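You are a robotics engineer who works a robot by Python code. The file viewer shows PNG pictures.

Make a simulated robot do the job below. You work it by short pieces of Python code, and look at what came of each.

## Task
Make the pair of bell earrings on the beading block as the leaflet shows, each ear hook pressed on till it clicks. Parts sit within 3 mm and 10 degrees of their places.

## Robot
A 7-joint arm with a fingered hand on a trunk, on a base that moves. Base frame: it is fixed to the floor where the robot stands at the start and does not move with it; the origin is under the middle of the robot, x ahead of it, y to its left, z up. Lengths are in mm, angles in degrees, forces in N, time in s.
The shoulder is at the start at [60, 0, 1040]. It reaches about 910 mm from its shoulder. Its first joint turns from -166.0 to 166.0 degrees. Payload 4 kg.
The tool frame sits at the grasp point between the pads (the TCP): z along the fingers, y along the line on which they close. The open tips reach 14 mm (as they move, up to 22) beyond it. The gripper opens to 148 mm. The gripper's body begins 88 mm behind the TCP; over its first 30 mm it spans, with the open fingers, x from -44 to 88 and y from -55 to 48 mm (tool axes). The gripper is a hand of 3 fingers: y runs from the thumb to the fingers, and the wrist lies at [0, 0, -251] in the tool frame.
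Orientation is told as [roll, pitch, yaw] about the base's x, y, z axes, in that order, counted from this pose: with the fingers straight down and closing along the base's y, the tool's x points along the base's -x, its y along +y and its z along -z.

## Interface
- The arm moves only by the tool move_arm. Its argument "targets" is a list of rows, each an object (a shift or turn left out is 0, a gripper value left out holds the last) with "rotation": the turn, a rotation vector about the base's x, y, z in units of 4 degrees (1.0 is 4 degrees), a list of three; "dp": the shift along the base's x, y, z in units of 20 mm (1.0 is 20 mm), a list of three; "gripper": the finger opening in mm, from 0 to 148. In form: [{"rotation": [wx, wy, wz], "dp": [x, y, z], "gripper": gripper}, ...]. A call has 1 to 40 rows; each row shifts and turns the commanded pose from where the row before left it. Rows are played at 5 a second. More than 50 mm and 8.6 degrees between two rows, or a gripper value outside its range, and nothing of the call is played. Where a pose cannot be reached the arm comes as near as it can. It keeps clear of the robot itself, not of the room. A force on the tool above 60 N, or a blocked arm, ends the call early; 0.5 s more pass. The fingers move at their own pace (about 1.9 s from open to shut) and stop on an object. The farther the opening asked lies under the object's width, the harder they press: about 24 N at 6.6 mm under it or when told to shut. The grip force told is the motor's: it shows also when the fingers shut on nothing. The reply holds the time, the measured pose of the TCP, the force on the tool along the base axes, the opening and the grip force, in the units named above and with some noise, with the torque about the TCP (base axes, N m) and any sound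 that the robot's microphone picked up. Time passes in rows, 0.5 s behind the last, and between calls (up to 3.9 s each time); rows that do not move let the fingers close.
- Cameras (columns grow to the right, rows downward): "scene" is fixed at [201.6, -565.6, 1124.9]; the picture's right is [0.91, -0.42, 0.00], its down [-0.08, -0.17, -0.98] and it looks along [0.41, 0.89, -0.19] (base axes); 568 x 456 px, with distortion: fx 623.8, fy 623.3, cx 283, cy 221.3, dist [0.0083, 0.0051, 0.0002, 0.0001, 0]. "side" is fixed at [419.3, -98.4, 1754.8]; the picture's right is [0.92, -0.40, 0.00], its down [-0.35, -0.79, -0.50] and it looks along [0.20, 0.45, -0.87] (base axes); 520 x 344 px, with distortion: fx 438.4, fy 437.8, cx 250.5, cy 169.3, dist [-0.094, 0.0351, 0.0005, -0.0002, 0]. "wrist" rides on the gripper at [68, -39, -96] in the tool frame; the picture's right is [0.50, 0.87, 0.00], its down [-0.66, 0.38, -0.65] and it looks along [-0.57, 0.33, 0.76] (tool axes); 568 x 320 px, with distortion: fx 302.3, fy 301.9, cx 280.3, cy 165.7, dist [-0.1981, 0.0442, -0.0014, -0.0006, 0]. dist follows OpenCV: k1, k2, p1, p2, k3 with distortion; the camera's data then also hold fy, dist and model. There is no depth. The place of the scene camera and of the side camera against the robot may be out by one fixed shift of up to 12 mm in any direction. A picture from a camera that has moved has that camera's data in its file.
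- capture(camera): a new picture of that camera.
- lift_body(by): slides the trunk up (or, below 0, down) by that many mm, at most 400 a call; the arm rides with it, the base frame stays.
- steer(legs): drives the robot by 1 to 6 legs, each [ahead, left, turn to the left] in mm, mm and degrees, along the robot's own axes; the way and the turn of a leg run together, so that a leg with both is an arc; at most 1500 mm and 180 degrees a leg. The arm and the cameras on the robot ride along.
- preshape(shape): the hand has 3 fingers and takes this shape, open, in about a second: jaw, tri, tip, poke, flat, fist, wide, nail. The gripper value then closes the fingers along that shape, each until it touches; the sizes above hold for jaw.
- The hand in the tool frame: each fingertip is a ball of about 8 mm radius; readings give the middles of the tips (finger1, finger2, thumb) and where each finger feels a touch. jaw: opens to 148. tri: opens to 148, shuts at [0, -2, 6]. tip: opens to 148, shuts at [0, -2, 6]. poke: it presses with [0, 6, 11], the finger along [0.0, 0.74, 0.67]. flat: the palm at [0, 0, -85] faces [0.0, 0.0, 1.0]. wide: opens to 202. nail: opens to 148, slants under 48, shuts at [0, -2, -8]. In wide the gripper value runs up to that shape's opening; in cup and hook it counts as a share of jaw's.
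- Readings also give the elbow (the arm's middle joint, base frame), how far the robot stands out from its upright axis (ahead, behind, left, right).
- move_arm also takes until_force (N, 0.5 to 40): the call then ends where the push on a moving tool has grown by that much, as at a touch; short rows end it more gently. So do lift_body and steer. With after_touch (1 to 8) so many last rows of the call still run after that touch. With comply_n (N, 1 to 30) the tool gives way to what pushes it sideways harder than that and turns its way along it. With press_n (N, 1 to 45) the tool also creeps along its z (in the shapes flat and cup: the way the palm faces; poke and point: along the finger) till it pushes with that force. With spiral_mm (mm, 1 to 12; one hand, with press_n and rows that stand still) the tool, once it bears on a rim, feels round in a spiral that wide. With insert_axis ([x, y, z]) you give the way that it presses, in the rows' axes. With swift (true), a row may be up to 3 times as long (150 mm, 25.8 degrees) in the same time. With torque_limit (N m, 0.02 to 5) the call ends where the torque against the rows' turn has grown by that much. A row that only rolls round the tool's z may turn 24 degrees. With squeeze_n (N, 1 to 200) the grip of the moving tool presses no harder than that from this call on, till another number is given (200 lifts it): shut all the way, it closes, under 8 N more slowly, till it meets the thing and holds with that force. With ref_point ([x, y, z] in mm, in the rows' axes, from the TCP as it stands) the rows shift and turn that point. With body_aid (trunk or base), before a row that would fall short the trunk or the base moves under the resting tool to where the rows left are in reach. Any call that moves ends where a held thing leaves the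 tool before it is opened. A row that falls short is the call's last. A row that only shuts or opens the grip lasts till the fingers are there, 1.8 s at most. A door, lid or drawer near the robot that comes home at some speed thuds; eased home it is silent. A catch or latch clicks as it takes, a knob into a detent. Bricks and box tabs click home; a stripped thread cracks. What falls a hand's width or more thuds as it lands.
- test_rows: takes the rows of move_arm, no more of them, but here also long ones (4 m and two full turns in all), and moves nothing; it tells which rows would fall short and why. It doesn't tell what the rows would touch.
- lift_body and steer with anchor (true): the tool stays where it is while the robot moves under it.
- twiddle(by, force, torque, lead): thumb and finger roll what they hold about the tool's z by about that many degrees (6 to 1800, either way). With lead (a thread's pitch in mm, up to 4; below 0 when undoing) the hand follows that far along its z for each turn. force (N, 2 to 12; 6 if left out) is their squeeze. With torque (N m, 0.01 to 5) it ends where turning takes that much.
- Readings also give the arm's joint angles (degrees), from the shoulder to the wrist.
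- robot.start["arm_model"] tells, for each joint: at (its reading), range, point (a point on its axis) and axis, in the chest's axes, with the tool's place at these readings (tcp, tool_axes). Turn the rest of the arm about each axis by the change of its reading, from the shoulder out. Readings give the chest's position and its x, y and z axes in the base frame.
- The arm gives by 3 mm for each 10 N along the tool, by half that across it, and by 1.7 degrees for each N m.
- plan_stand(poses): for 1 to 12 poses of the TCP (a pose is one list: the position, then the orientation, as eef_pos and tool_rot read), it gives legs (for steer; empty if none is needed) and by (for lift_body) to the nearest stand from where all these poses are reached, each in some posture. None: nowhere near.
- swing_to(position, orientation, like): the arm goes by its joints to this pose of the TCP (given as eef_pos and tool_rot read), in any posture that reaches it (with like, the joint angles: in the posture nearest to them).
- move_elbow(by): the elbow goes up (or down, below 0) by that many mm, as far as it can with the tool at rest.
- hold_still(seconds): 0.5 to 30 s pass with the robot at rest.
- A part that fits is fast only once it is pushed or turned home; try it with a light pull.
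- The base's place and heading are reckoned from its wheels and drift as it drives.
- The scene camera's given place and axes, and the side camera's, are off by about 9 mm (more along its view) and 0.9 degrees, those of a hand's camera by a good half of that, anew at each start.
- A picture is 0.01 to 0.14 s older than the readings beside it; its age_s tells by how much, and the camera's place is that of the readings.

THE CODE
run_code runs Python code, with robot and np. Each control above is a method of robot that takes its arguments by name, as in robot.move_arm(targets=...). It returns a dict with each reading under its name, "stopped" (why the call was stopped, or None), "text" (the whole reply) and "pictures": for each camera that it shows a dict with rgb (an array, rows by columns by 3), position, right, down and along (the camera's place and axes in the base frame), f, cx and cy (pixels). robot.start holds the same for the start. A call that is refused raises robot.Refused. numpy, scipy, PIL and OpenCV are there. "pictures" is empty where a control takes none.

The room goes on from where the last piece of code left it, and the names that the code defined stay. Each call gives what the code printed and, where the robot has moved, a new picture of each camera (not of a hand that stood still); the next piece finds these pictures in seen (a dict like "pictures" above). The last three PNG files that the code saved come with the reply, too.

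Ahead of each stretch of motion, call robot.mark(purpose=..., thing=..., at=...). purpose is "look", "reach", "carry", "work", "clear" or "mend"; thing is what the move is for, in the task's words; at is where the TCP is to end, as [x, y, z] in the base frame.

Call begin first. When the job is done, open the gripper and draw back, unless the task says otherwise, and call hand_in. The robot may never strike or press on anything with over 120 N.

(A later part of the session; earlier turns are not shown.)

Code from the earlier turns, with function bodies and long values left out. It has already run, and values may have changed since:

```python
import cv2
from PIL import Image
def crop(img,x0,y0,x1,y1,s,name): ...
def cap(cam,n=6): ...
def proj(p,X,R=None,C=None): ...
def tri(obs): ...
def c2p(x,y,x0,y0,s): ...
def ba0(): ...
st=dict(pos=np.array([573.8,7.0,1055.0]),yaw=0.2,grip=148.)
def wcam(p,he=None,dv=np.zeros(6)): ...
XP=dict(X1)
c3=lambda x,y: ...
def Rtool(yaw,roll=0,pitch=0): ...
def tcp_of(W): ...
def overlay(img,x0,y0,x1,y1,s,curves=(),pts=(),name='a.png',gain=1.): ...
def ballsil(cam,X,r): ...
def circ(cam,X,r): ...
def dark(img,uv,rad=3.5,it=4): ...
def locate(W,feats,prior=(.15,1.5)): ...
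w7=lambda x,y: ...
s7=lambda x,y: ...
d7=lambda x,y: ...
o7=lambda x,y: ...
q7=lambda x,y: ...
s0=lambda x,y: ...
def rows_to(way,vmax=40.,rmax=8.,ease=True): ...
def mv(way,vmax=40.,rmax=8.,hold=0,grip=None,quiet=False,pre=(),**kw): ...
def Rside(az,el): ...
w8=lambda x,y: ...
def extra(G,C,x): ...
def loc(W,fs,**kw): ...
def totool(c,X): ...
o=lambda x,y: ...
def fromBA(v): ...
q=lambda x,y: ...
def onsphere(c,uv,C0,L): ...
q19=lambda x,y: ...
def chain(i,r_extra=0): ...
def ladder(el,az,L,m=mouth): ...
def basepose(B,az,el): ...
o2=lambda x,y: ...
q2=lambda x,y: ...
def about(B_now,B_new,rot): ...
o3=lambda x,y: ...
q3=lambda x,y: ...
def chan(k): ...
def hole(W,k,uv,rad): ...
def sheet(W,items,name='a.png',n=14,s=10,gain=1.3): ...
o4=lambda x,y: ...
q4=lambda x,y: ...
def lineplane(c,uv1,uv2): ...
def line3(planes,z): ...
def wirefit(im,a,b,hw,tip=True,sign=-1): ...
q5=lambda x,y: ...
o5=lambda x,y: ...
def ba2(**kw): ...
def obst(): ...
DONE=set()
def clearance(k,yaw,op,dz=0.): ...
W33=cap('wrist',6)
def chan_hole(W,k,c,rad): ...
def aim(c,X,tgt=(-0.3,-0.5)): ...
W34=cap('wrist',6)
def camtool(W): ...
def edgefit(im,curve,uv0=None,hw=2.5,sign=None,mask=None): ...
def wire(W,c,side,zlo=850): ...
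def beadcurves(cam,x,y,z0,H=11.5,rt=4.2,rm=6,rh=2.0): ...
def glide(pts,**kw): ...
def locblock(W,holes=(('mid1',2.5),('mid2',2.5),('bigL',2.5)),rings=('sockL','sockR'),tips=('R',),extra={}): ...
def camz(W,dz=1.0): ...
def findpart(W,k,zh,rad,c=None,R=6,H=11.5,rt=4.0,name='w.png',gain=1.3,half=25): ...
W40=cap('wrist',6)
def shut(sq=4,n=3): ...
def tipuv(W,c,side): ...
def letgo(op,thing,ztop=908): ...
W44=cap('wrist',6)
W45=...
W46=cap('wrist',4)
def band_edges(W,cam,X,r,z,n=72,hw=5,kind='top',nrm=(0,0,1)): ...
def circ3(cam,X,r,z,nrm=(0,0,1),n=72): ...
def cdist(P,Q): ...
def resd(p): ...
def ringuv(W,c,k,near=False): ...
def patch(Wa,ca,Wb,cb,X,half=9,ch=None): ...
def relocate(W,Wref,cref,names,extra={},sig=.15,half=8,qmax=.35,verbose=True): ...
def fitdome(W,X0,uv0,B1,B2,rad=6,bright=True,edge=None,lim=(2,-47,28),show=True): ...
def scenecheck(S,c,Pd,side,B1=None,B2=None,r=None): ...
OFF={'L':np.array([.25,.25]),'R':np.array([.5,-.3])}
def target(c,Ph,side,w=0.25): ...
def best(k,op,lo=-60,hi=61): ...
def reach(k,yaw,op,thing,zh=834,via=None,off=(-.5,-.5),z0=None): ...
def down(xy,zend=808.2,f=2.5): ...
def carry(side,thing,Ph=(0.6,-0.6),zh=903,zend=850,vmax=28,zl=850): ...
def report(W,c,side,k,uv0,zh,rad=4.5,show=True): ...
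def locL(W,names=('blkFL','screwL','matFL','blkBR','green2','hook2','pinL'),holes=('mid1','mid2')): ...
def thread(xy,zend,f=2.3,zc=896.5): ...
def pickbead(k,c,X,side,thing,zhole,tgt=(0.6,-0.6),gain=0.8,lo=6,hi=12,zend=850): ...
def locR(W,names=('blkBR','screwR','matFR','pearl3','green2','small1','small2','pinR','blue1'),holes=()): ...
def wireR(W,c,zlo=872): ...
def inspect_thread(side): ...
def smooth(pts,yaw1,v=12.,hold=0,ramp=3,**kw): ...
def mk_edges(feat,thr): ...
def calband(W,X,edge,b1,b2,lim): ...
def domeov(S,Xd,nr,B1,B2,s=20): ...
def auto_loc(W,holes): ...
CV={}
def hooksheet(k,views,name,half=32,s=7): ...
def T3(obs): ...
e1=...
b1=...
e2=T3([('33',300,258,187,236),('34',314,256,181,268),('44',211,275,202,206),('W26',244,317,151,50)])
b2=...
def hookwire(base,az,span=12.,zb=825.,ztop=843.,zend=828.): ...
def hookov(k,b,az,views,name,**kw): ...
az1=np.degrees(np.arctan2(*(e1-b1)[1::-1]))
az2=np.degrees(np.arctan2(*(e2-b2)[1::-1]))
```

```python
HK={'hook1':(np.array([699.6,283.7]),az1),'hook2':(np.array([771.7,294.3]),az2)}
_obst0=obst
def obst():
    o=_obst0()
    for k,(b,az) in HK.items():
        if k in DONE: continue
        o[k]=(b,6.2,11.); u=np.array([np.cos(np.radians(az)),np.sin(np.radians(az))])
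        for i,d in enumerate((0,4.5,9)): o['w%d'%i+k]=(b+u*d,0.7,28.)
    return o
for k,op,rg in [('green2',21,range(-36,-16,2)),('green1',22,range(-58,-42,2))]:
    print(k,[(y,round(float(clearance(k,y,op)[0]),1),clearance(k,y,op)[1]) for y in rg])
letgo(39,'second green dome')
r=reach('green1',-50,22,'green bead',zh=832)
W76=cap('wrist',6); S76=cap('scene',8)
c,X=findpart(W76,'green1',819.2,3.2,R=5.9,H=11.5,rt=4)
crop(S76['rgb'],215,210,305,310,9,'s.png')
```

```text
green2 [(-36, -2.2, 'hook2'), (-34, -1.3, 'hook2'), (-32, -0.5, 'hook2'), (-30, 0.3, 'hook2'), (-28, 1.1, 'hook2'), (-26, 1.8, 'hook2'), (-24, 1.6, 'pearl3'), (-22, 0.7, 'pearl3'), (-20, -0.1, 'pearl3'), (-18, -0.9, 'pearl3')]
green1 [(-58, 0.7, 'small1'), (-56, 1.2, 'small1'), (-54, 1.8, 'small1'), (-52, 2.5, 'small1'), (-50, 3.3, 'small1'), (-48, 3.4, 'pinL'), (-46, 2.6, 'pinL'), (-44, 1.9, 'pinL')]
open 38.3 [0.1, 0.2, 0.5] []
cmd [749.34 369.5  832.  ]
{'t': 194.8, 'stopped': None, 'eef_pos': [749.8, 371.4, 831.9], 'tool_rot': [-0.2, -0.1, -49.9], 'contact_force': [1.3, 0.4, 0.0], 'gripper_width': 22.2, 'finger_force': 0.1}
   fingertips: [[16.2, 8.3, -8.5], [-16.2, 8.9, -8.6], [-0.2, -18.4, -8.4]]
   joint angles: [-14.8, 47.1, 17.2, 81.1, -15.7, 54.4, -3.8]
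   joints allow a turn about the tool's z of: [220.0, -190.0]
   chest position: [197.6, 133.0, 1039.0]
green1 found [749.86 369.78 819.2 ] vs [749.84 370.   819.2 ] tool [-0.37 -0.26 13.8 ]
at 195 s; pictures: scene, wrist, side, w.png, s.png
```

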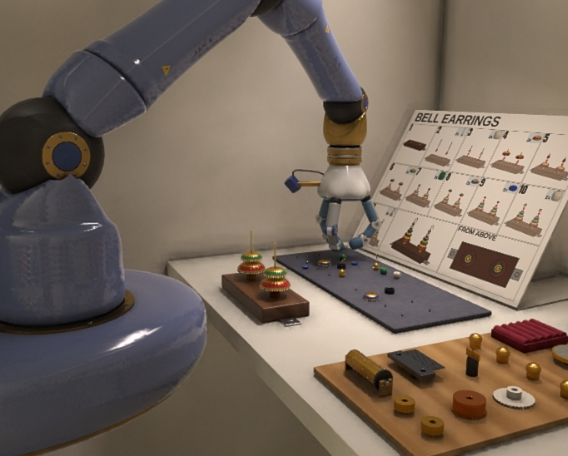

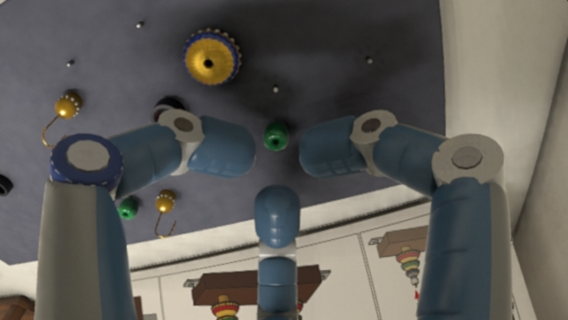

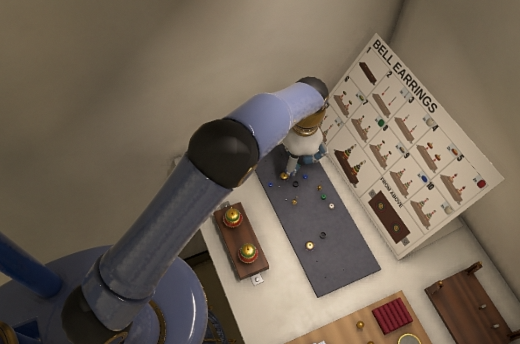

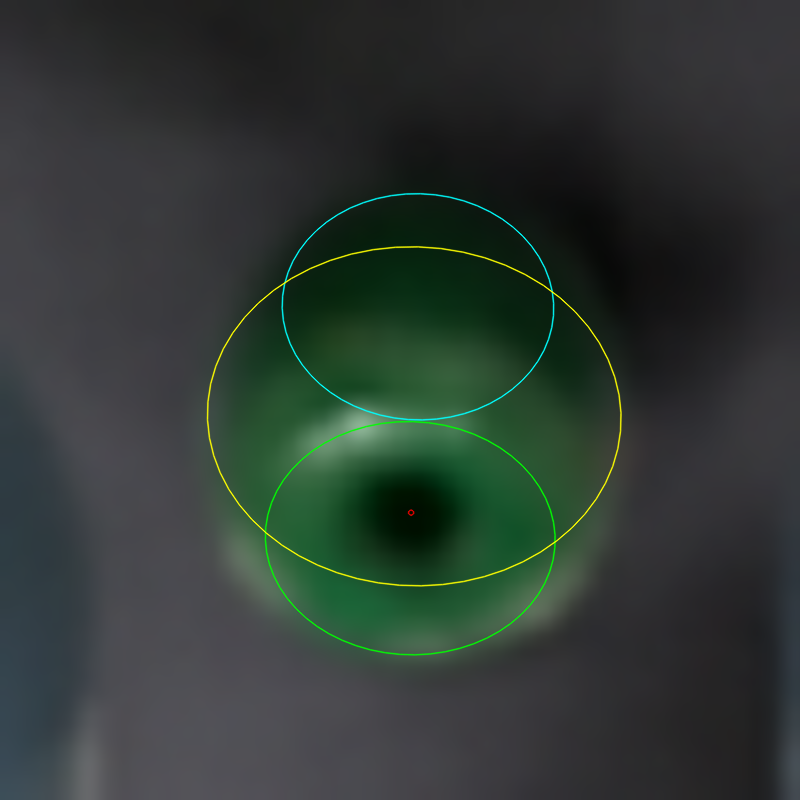

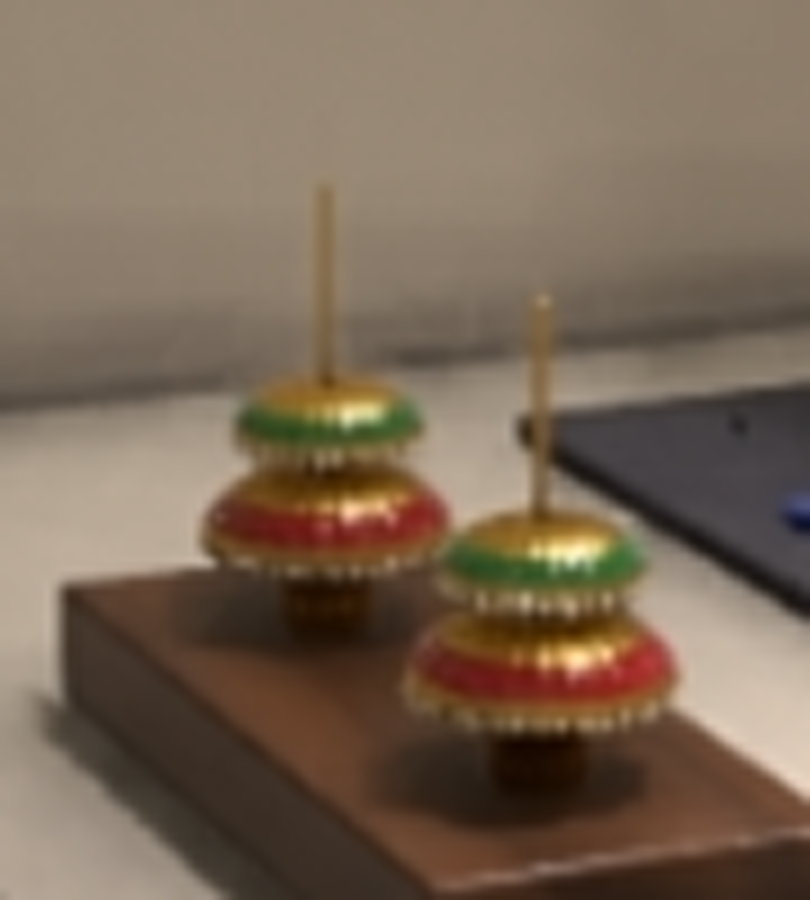

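```python
def carry(side,thing,Ph=(0.6,-0.6),zh=904,zend=850,v=20,yaw1=0):
    x,y,_=st['pos']; t=XP['tip'+side][:2]-(Rtool(yaw1)@np.r_[Ph[:2],0])[:2]-OFF[side]
    robot.mark(purpose='carry',thing=thing,at=[t[0],t[1],zend])
    d=t-[x,y]; u=d/np.linalg.norm(d)
    return smooth([(x,y,862),(x+u[0]*25,y+u[1]*25,895),(t[0]-u[0]*65,t[1]-u[1]*65,920),(t[0]-u[0]*6,t[1]-u[1]*6,923),(t[0],t[1],914),(t[0],t[1],zh)],yaw1,v=v,hold=1,yawspan=(.15,.8))
W77,uvh,W78=pickbead('green1',c,X,'L','green bead onto the left pin',-10.1,tgt=(0.4,-0.2),zend=866)
if W78 is not None:
    c=locL(W78,names=('blkFL','screwL','matFL','green2','hook2','pinL','hook1'),holes=()); Ph,dT=report(W78,c,'L','green',uvh,-10.1); xy=target(c,Ph,'L')
```

```text
[749.687 368.946]
cmd [749.69 368.95 808.2 ]
{'t': 196.4, 'stopped': None, 'eef_pos': [750.4, 371.3, 808.6], 'tool_rot': [-0.1, -0.2, -49.9], 'contact_force': [0.0, 0.5, -0.2], 'gripper_width': 22.2, 'finger_force': 0.0}
   fingertips: [[16.3, 9.1, -7.9], [-17.6, 8.2, -8.0], [-0.2, -18.4, -8.4]]
   joint angles: [-15.1, 49.1, 16.6, 81.9, -16.3, 51.5, -3.5]
   joints allow a turn about the tool's z of: [220.0, -190.0]
   chest position: [197.5, 133.0, 1039.0]
{'t': 197.9, 'stopped': None, 'eef_pos': [750.5, 371.4, 808.6], 'tool_rot': [-0.1, -0.2, -49.9], 'contact_force': [0.8, -0.2, 0.3], 'gripper_width': 8.5, 'finger_force': 4.4}
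   mean force: [-0.01, 0.07, -0.1]
   fingertips: [[9.4, 6.0, -9.6], [-10.8, 5.4, -8.1], [-0.3, -11.1, -9.7]]
   touch: [[4.8, 4.3, -7.3], [-5.4, 2.9, -6.5], [1.0, -5.5, -7.5]]
   joint angles: [-15.1, 49.1, 16.6, 81.9, -16.3, 51.4, -3.5]
   joints allow a turn about the tool's z of: [220.0, -190.0]
   chest position: [197.6, 133.0, 1039.0]
hole [278.169 178.65 ] [  0.17   1.16 -10.1 ]
cmd [545.57 289.99 904.  ] 19 rows
{'t': 201.9, 'stopped': None, 'eef_pos': [546.1, 291.3, 905.8], 'tool_rot': [0.0, -0.5, -0.1], 'contact_force': [0.6, -0.1, -0.1], 'gripper_width': 8.5, 'finger_force': 3.5}
   fingertips: [[10.9, 5.2, -8.8], [-9.7, 5.4, -9.1], [-0.3, -11.1, -9.7]]
   touch: [[5.3, 3.3, -8.2], [-5.1, 2.5, -7.9], [1.2, -5.0, -7.7]]
   joint angles: [6.2, 9.5, 37.5, 129.7, -8.9, 42.8, -52.4]
   joints allow a turn about the tool's z of: [230.0, -170.0]
   chest position: [197.5, 132.9, 1038.8]
skip hook1 0.35
tcp-cmd [ 0.72 -0.19  1.02] res {'blkFL': [-0.2, -0.01], 'screwL': [0.44, -0.06], 'matFL': [0.03, 0.18], 'green2': [0.0, -0.08], 'hook2': [-0.1, 0.0], 'pinL': [0.11, 0.01]}
tip model [0.9  1.4  7.21] tip seen [1.36 0.57 7.21] [278.66 148.61] | hole [277.69 177.66] [  0.52   0.74 -10.1 ]
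target cmd [545.85 290.47] shift [0.28 0.48] | by this view alone [-0.22  0.66]
at 202 s; pictures: scene, wrist, side, w0.png, w.png
```

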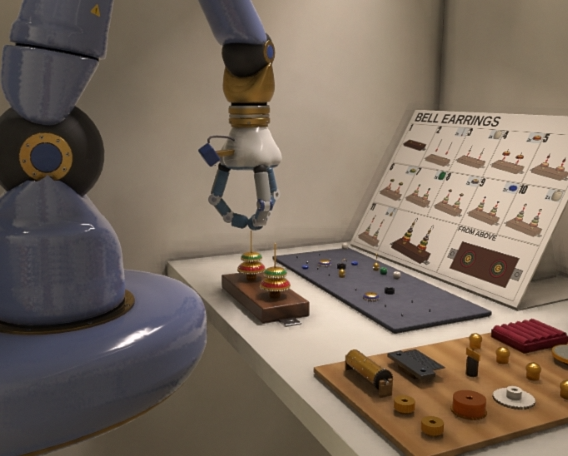

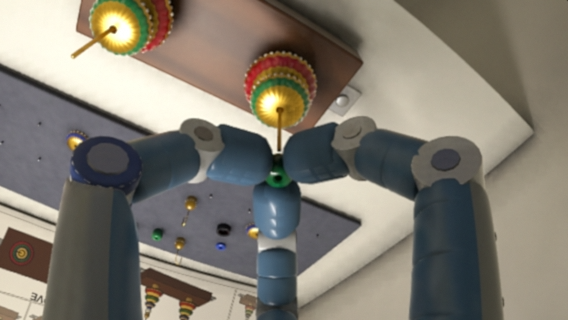

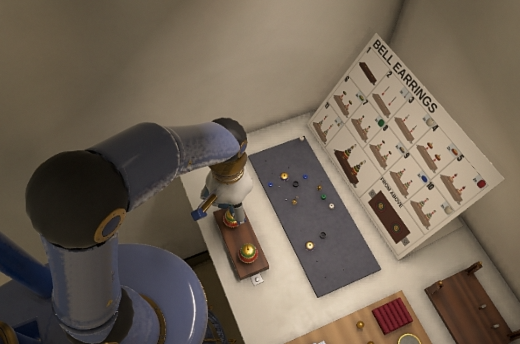

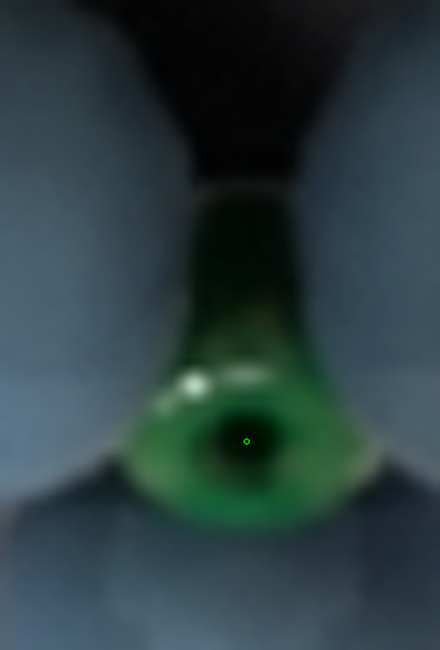

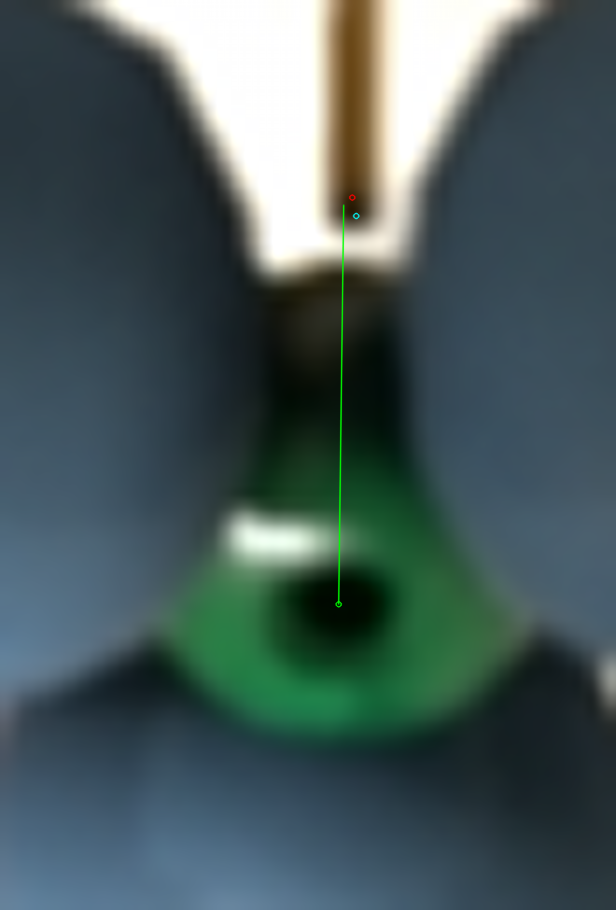

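```python
r=thread(st['pos'][:2]+[0.0,0.35],866)
W79,S79=inspect_thread('L')
```

```text
cmd [545.57 290.34 866.  ]
{'t': 204.8, 'stopped': None, 'eef_pos': [545.0, 292.3, 865.7], 'tool_rot': [0.0, -0.4, -0.1], 'contact_force': [-0.1, 0.3, -0.3], 'gripper_width': 8.5, 'finger_force': 4.1}
   fingertips: [[10.0, 4.6, -8.9], [-10.7, 4.8, -8.4], [-0.3, -11.1, -9.7]]
   touch: [[4.3, 3.2, -8.3], [-5.5, 1.6, -7.2], [1.1, -5.0, -8.7]]
   joint angles: [2.9, 15.4, 34.8, 131.8, -15.4, 36.1, -46.4]
   joints allow a turn about the tool's z of: [240.0, -170.0]
   chest position: [197.6, 133.0, 1038.8]
at 205 s; pictures: scene, wrist, side, w.png
```

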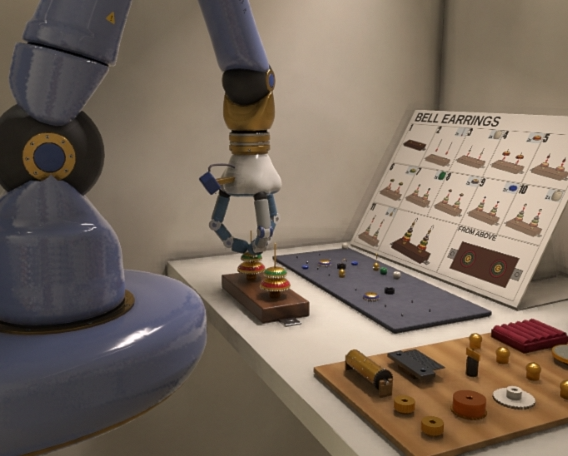

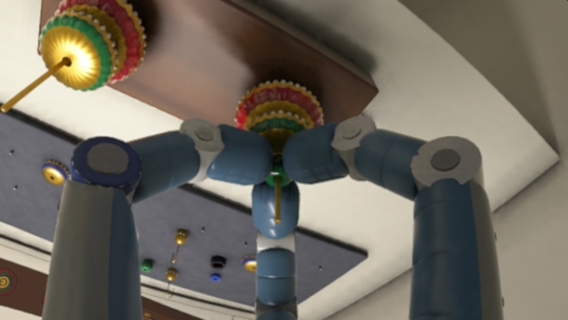

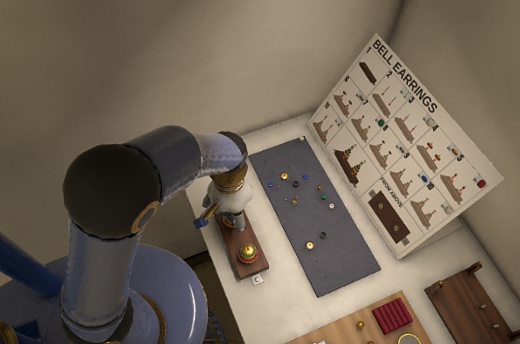

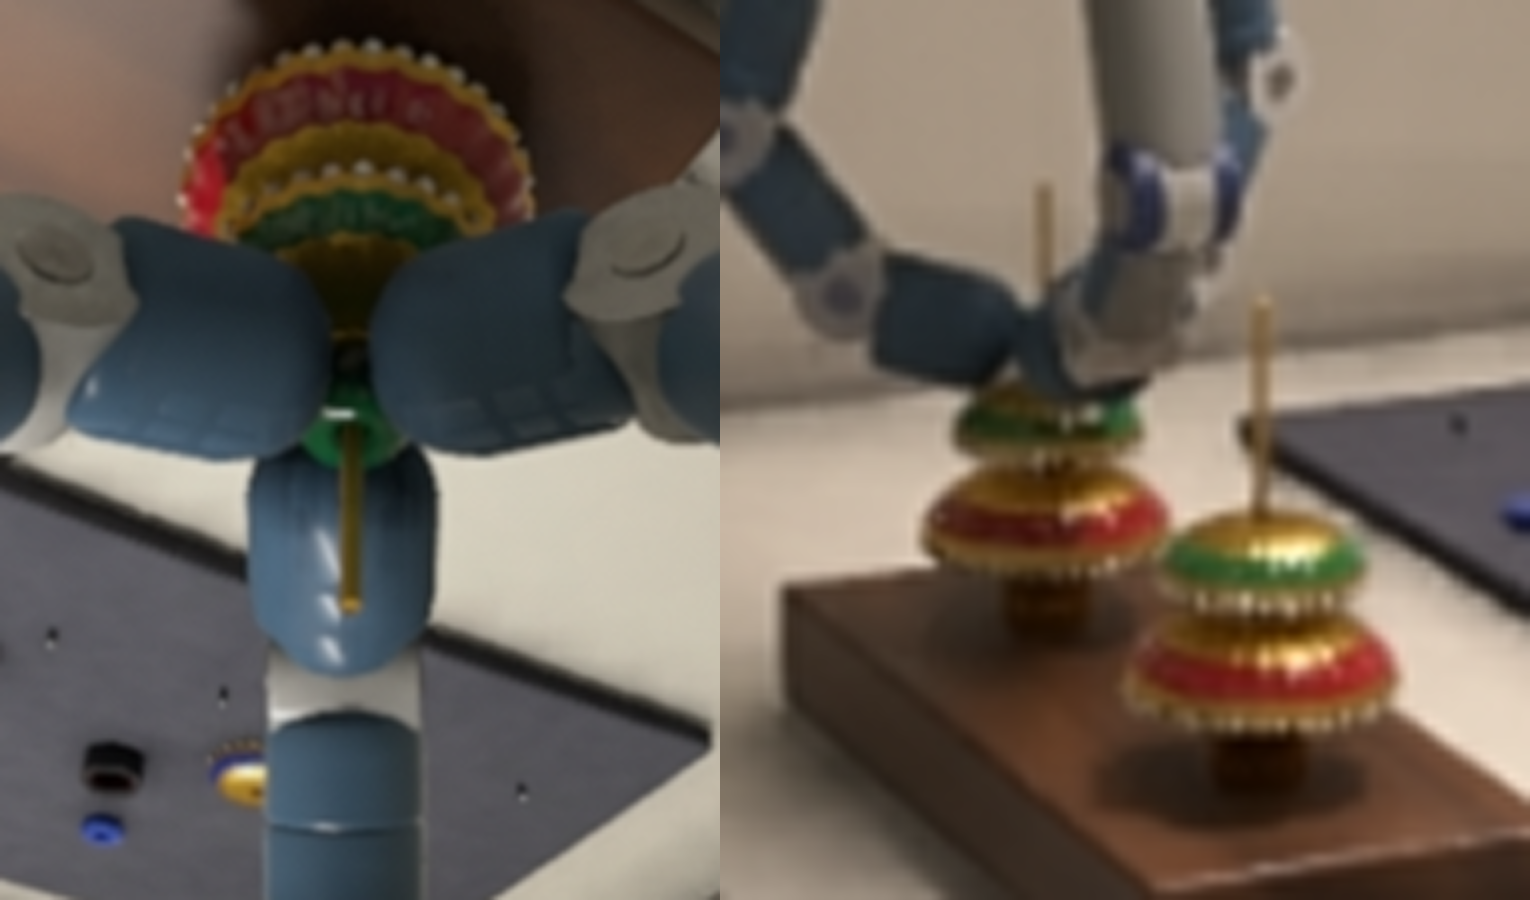

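```python
letgo(21,'green bead')
r=reach('green2',-25,21,'second green bead',zh=832,off=(-.2,-.3))
W80=cap('wrist',6); S80=cap('scene',8)
c,X=findpart(W80,'green2',819.2,3.2,R=5.9,H=11.5,rt=4)
crop(S80['rgb'],215,210,305,310,9,'s.png')
```

```text
open 20.2 [0.6, -0.5, -1.1] []
cmd [768.54 267.36 832.  ]
{'t': 208.8, 'stopped': None, 'eef_pos': [769.5, 268.4, 830.2], 'tool_rot': [-0.1, -0.4, -24.9], 'contact_force': [-0.6, 0.9, 0.4], 'gripper_width': 20.3, 'finger_force': 0.1}
   fingertips: [[15.7, 8.9, -8.2], [-14.8, 9.0, -7.7], [0.2, -18.1, -8.6]]
   joint angles: [-0.3, 44.8, 21.7, 86.8, -19.7, 51.9, -36.4]
   joints allow a turn about the tool's z of: [260.0, -160.0]
   chest position: [197.5, 132.9, 1038.9]
green2 found [768.14 267.95 819.2 ] vs [768.74 267.66 819.2 ] tool [ 0.84 -0.54 13.79]
at 209 s; pictures: scene, wrist, side, w.png, s.png
```

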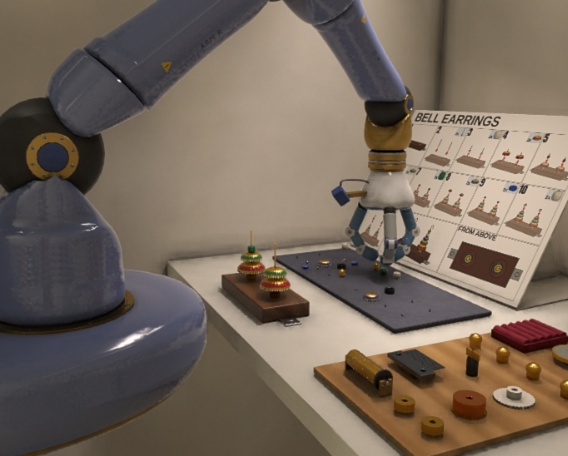

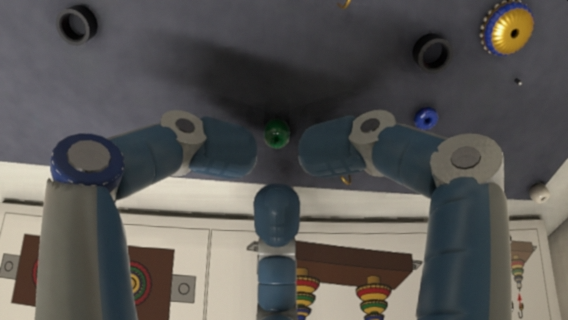

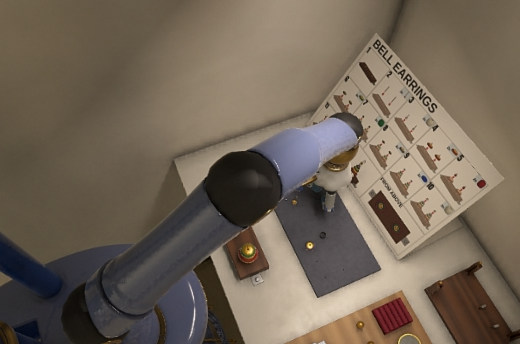

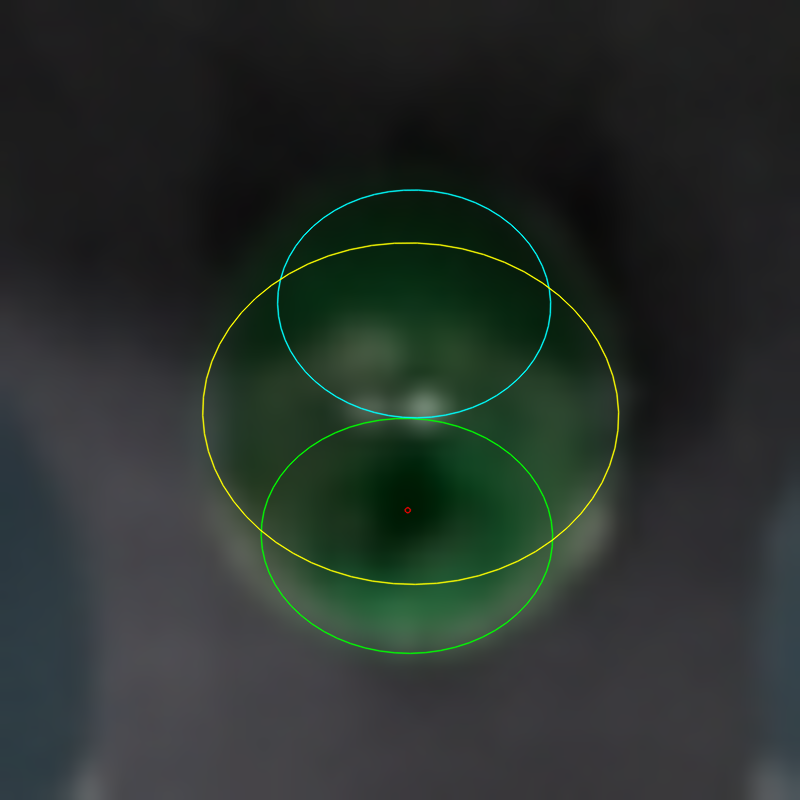

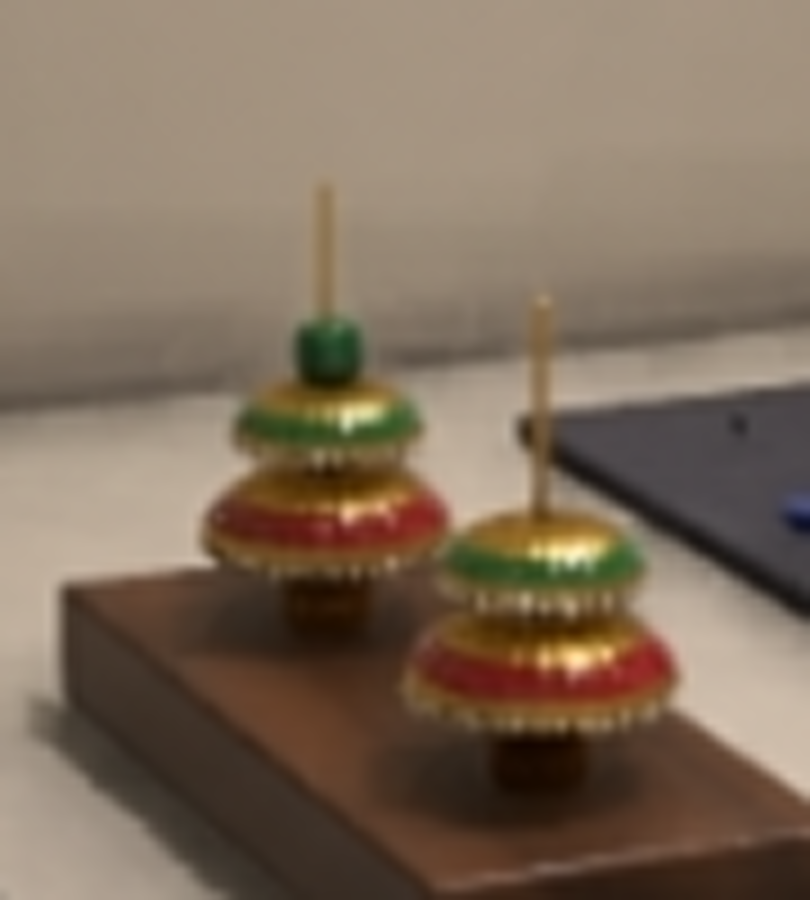

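```python
W81,uvh,W82=pickbead('green2',c,X,'R','second green bead onto the right pin',-10.1,tgt=(0.2,-0.2),zend=866)
if W82 is not None:
    c=locR(W82,names=('blkBR','screwR','matFR','pearl3','small1','pinR','blue1')); Ph,dT=report(W82,c,'R','green',uvh,-10.1); xy=target(c,Ph,'R')
    S82=cap('scene',8); Image.fromarray(np.hstack([overlay(S['rgb'],320,240,420,300,8,name=None) for S in (S76,S82)])).save('s.png')
```

```text
[768.033 267.27 ]
cmd [768.03 267.27 808.2 ]
{'t': 210.4, 'stopped': None, 'eef_pos': [768.8, 269.4, 808.4], 'tool_rot': [-0.1, -0.4, -24.9], 'contact_force': [0.4, 0.2, 0.6], 'gripper_width': 20.3, 'finger_force': 0.0}
   fingertips: [[15.7, 8.9, -8.2], [-14.8, 9.0, -7.7], [0.2, -18.1, -8.6]]
   touch: [-, [-12.5, 10.1, 0.1], -]
   joint angles: [-0.9, 47.0, 20.8, 87.5, -20.5, 49.1, -35.8]
   joints allow a turn about the tool's z of: [260.0, -160.0]
   chest position: [197.6, 132.9, 1038.9]
{'t': 211.7, 'stopped': None, 'eef_pos': [768.7, 269.4, 808.4], 'tool_rot': [0.0, -0.4, -24.9], 'contact_force': [-0.5, 0.8, -0.1], 'gripper_width': 8.4, 'finger_force': 4.6}
   mean force: [-0.04, -0.04, 0.35]
   fingertips: [[10.4, 5.1, -7.6], [-9.7, 6.5, -8.0], [-0.7, -11.5, -9.8]]
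   touch: [[5.4, 2.7, -8.5], [-3.8, 1.7, -6.6], [-0.5, -5.6, -7.6]]
   joint angles: [-0.9, 47.0, 20.8, 87.5, -20.5, 49.0, -35.8]
   joints allow a turn about the tool's z of: [260.0, -160.0]
   chest position: [197.5, 132.9, 1038.8]
hole [277.396 176.648] [  0.93   0.38 -10.1 ]
cmd [545.68 201.07 904.  ] 20 rows
{'t': 215.8, 'stopped': None, 'eef_pos': [545.4, 202.9, 903.2], 'tool_rot': [-0.2, -0.5, 0.0], 'contact_force': [0.5, 1.0, -0.5], 'gripper_width': 8.7, 'finger_force': 3.9}
   fingertips: [[10.9, 5.6, -9.1], [-9.7, 6.5, -8.0], [-0.7, -11.5, -9.8]]
   touch: [[4.9, 2.8, -8.6], [-5.5, 1.7, -8.6], [0.1, -5.7, -7.9]]
   joint angles: [19.7, 3.3, 34.0, 136.0, -3.1, 40.9, -73.3]
   joints allow a turn about the tool's z of: [240.0, -100.0]
   chest position: [197.5, 132.9, 1038.8]
tcp-cmd [-0.42  0.78  1.4 ] res {'blkBR': [0.01, 0.03], 'screwR': [0.13, 0.13], 'matFR': [-0.08, 0.02], 'pearl3': [0.23, -0.22], 'small1': [0.07, 0.08], 'pinR': [-0.35, -0.08], 'blue1': [0.01, -0.09]}
tip model [ 0.37 -0.4   7.6 ] tip seen [-0.5   0.24  7.6 ] [275.84 150.72] | hole [277.06 176.95] [  0.72   0.35 -10.1 ]
target cmd [545.72 200.91] shift [ 0.04 -0.17] | by this view alone [ 0.5  -0.75]
at 216 s; pictures: scene, wrist, side, w0.png, w.png, s.png
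```

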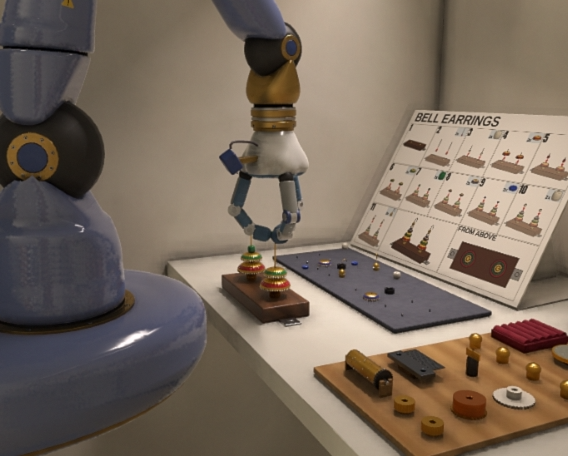

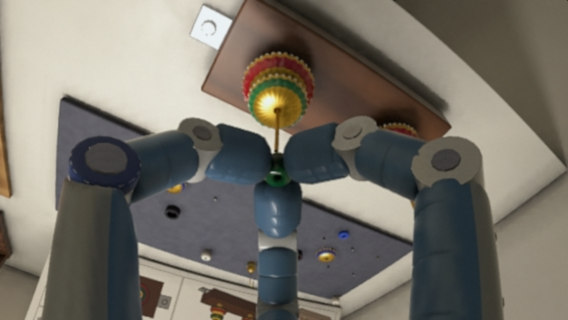

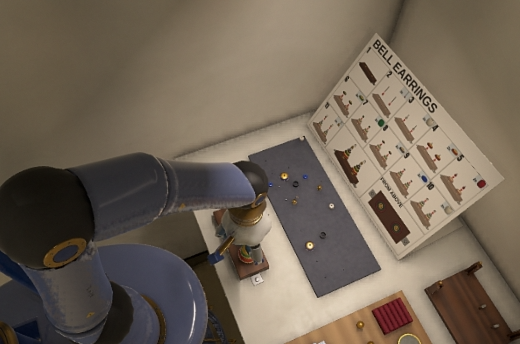

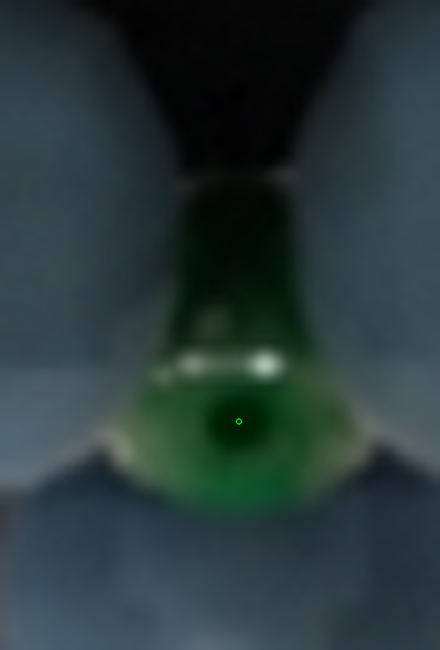

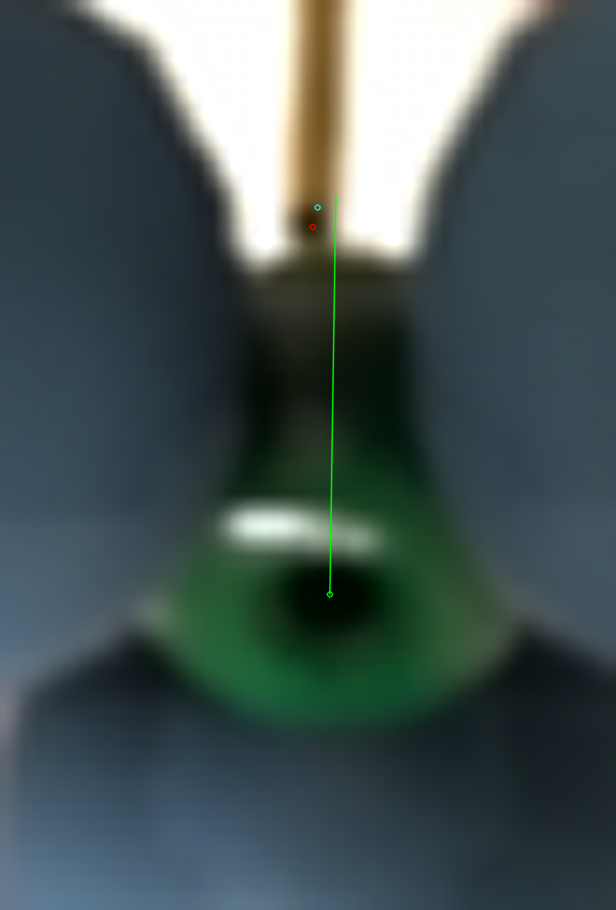

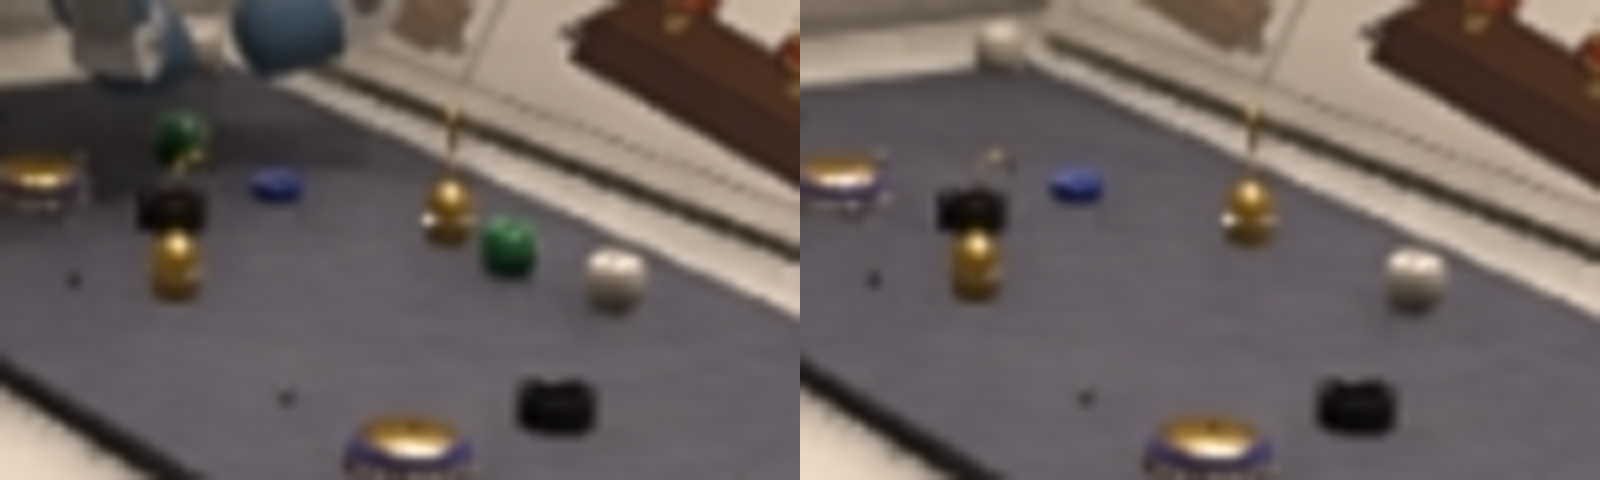

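```python
r=thread(st['pos'][:2]+[0.55,-0.2],866)
W83,S83=inspect_thread('R')
best('small1',29); best('small2',29)
```

```text
cmd [546.23 200.87 866.  ]
{'t': 218.6, 'stopped': None, 'eef_pos': [547.0, 202.6, 866.7], 'tool_rot': [-0.2, -0.5, 0.0], 'contact_force': [-0.4, -0.7, 0.0], 'gripper_width': 9.4, 'finger_force': 3.6}
   fingertips: [[11.1, 5.0, -9.4], [-10.1, 5.0, -8.6], [-0.7, -11.5, -9.8]]
   touch: [[5.3, 2.3, -7.8], [-5.0, 1.8, -8.2], [0.0, -6.5, -7.5]]
   joint angles: [17.2, 9.9, 32.6, 138.0, -10.0, 33.6, -66.6]
   joints allow a turn about the tool's z of: [250.0, -160.0]
   chest position: [197.5, 132.9, 1038.8]
small1 29 [(-60, -0.5, 'post6'), (-50, -2.4, 'post6'), (-40, -1.5, 'post6'), (-30, 1.7, 'post7'), (-20, -1.9, 'post7'), (-10, -3.5, 'post7'), (0, -4.1, 'post8'), (10, -5.4, 'post8'), (20, -5.7, 'pinL'), (30, -5.8, 'pinL'), (40, -5.2, 'pinL'), (50, -2.1, 'pinL'), (60, -0.5, 'post6')]
small2 29 [(-60, -0.6, 'post4'), (-50, 0.4, 'post4'), (-40, 2.0, 'pinR'), (-30, -2.1, 'pinR'), (-20, -3.8, 'pinR'), (-10, -3.7, 'pinR'), (0, -1.6, 'pinR'), (10, 1.8, 'post1'), (20, 6.1, 'post1'), (30, 11.0, 'post4'), (40, 5.9, 'post4'), (50, 1.6, 'post4'), (60, -0.6, 'post4')]
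at 219 s; pictures: scene, wrist, side, w.png
```

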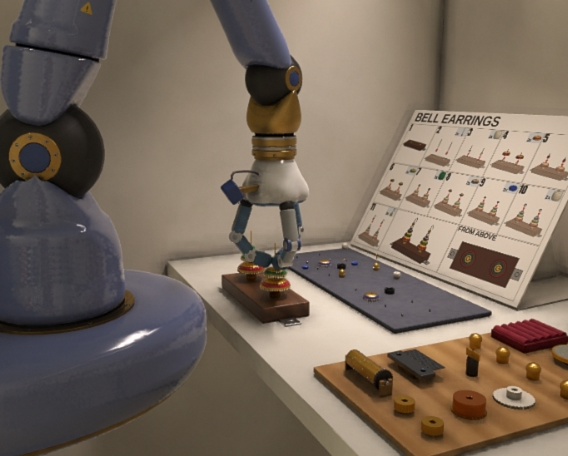

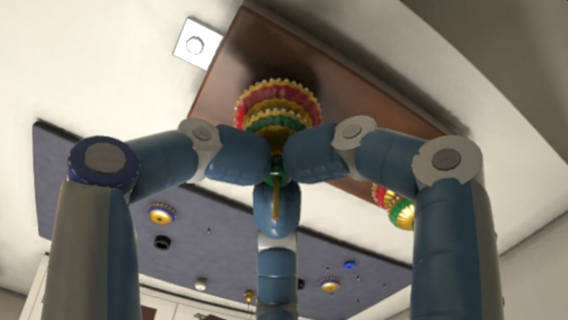

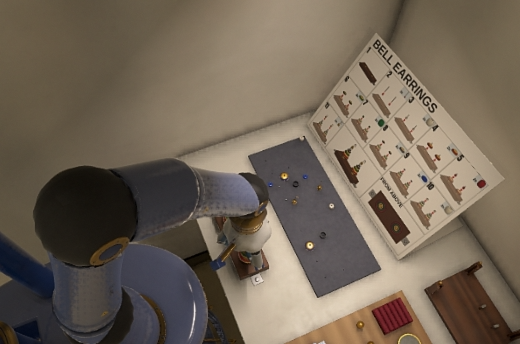

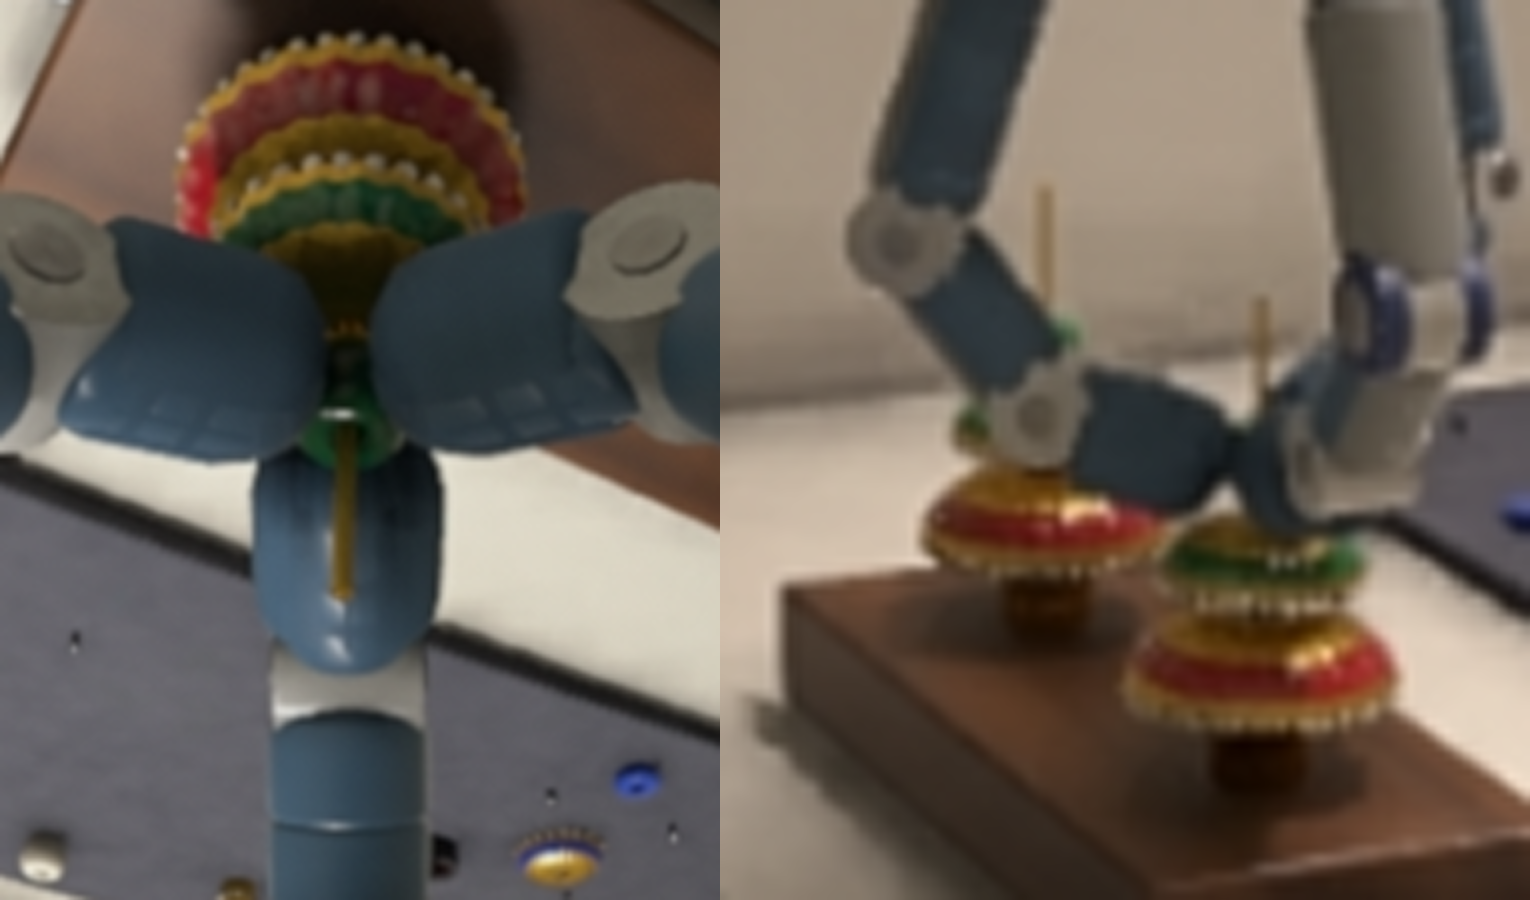

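```python
letgo(24,'second green bead')
r=reach('small2',28,30,'small blue dome',zh=830,off=(-.3,-.5))
W84=cap('wrist',6); S84=cap('scene',8)
c,X=findpart(W84,'small2',816.4,5,R=11.5,H=7.7,half=44)
crop(S84['rgb'],215,210,305,310,9,'s.png')
```

```text
open 23.6 [0.0, 0.0, 0.1] []
cmd [683.49 172.47 830.  ]
{'t': 222.3, 'stopped': None, 'eef_pos': [683.1, 173.0, 829.9], 'tool_rot': [0.1, -0.5, 28.1], 'contact_force': [-0.4, 0.7, -0.2], 'gripper_width': 29.2, 'finger_force': 0.0}
   fingertips: [[20.1, 10.0, -8.2], [-19.5, 11.5, -7.9], [0.6, -23.4, -7.8]]
   joint angles: [19.7, 33.2, 30.7, 112.6, -25.1, 40.4, -91.7]
   joints allow a turn about the tool's z of: [340.0, -110.0]
   chest position: [197.5, 132.9, 1038.8]
small2 found [684.14 172.36 816.4 ] vs [683.79 172.97 816.4 ] tool [ 0.46 -0.91 14.59]
at 222 s; pictures: scene, wrist, side, w.png, s.png
```

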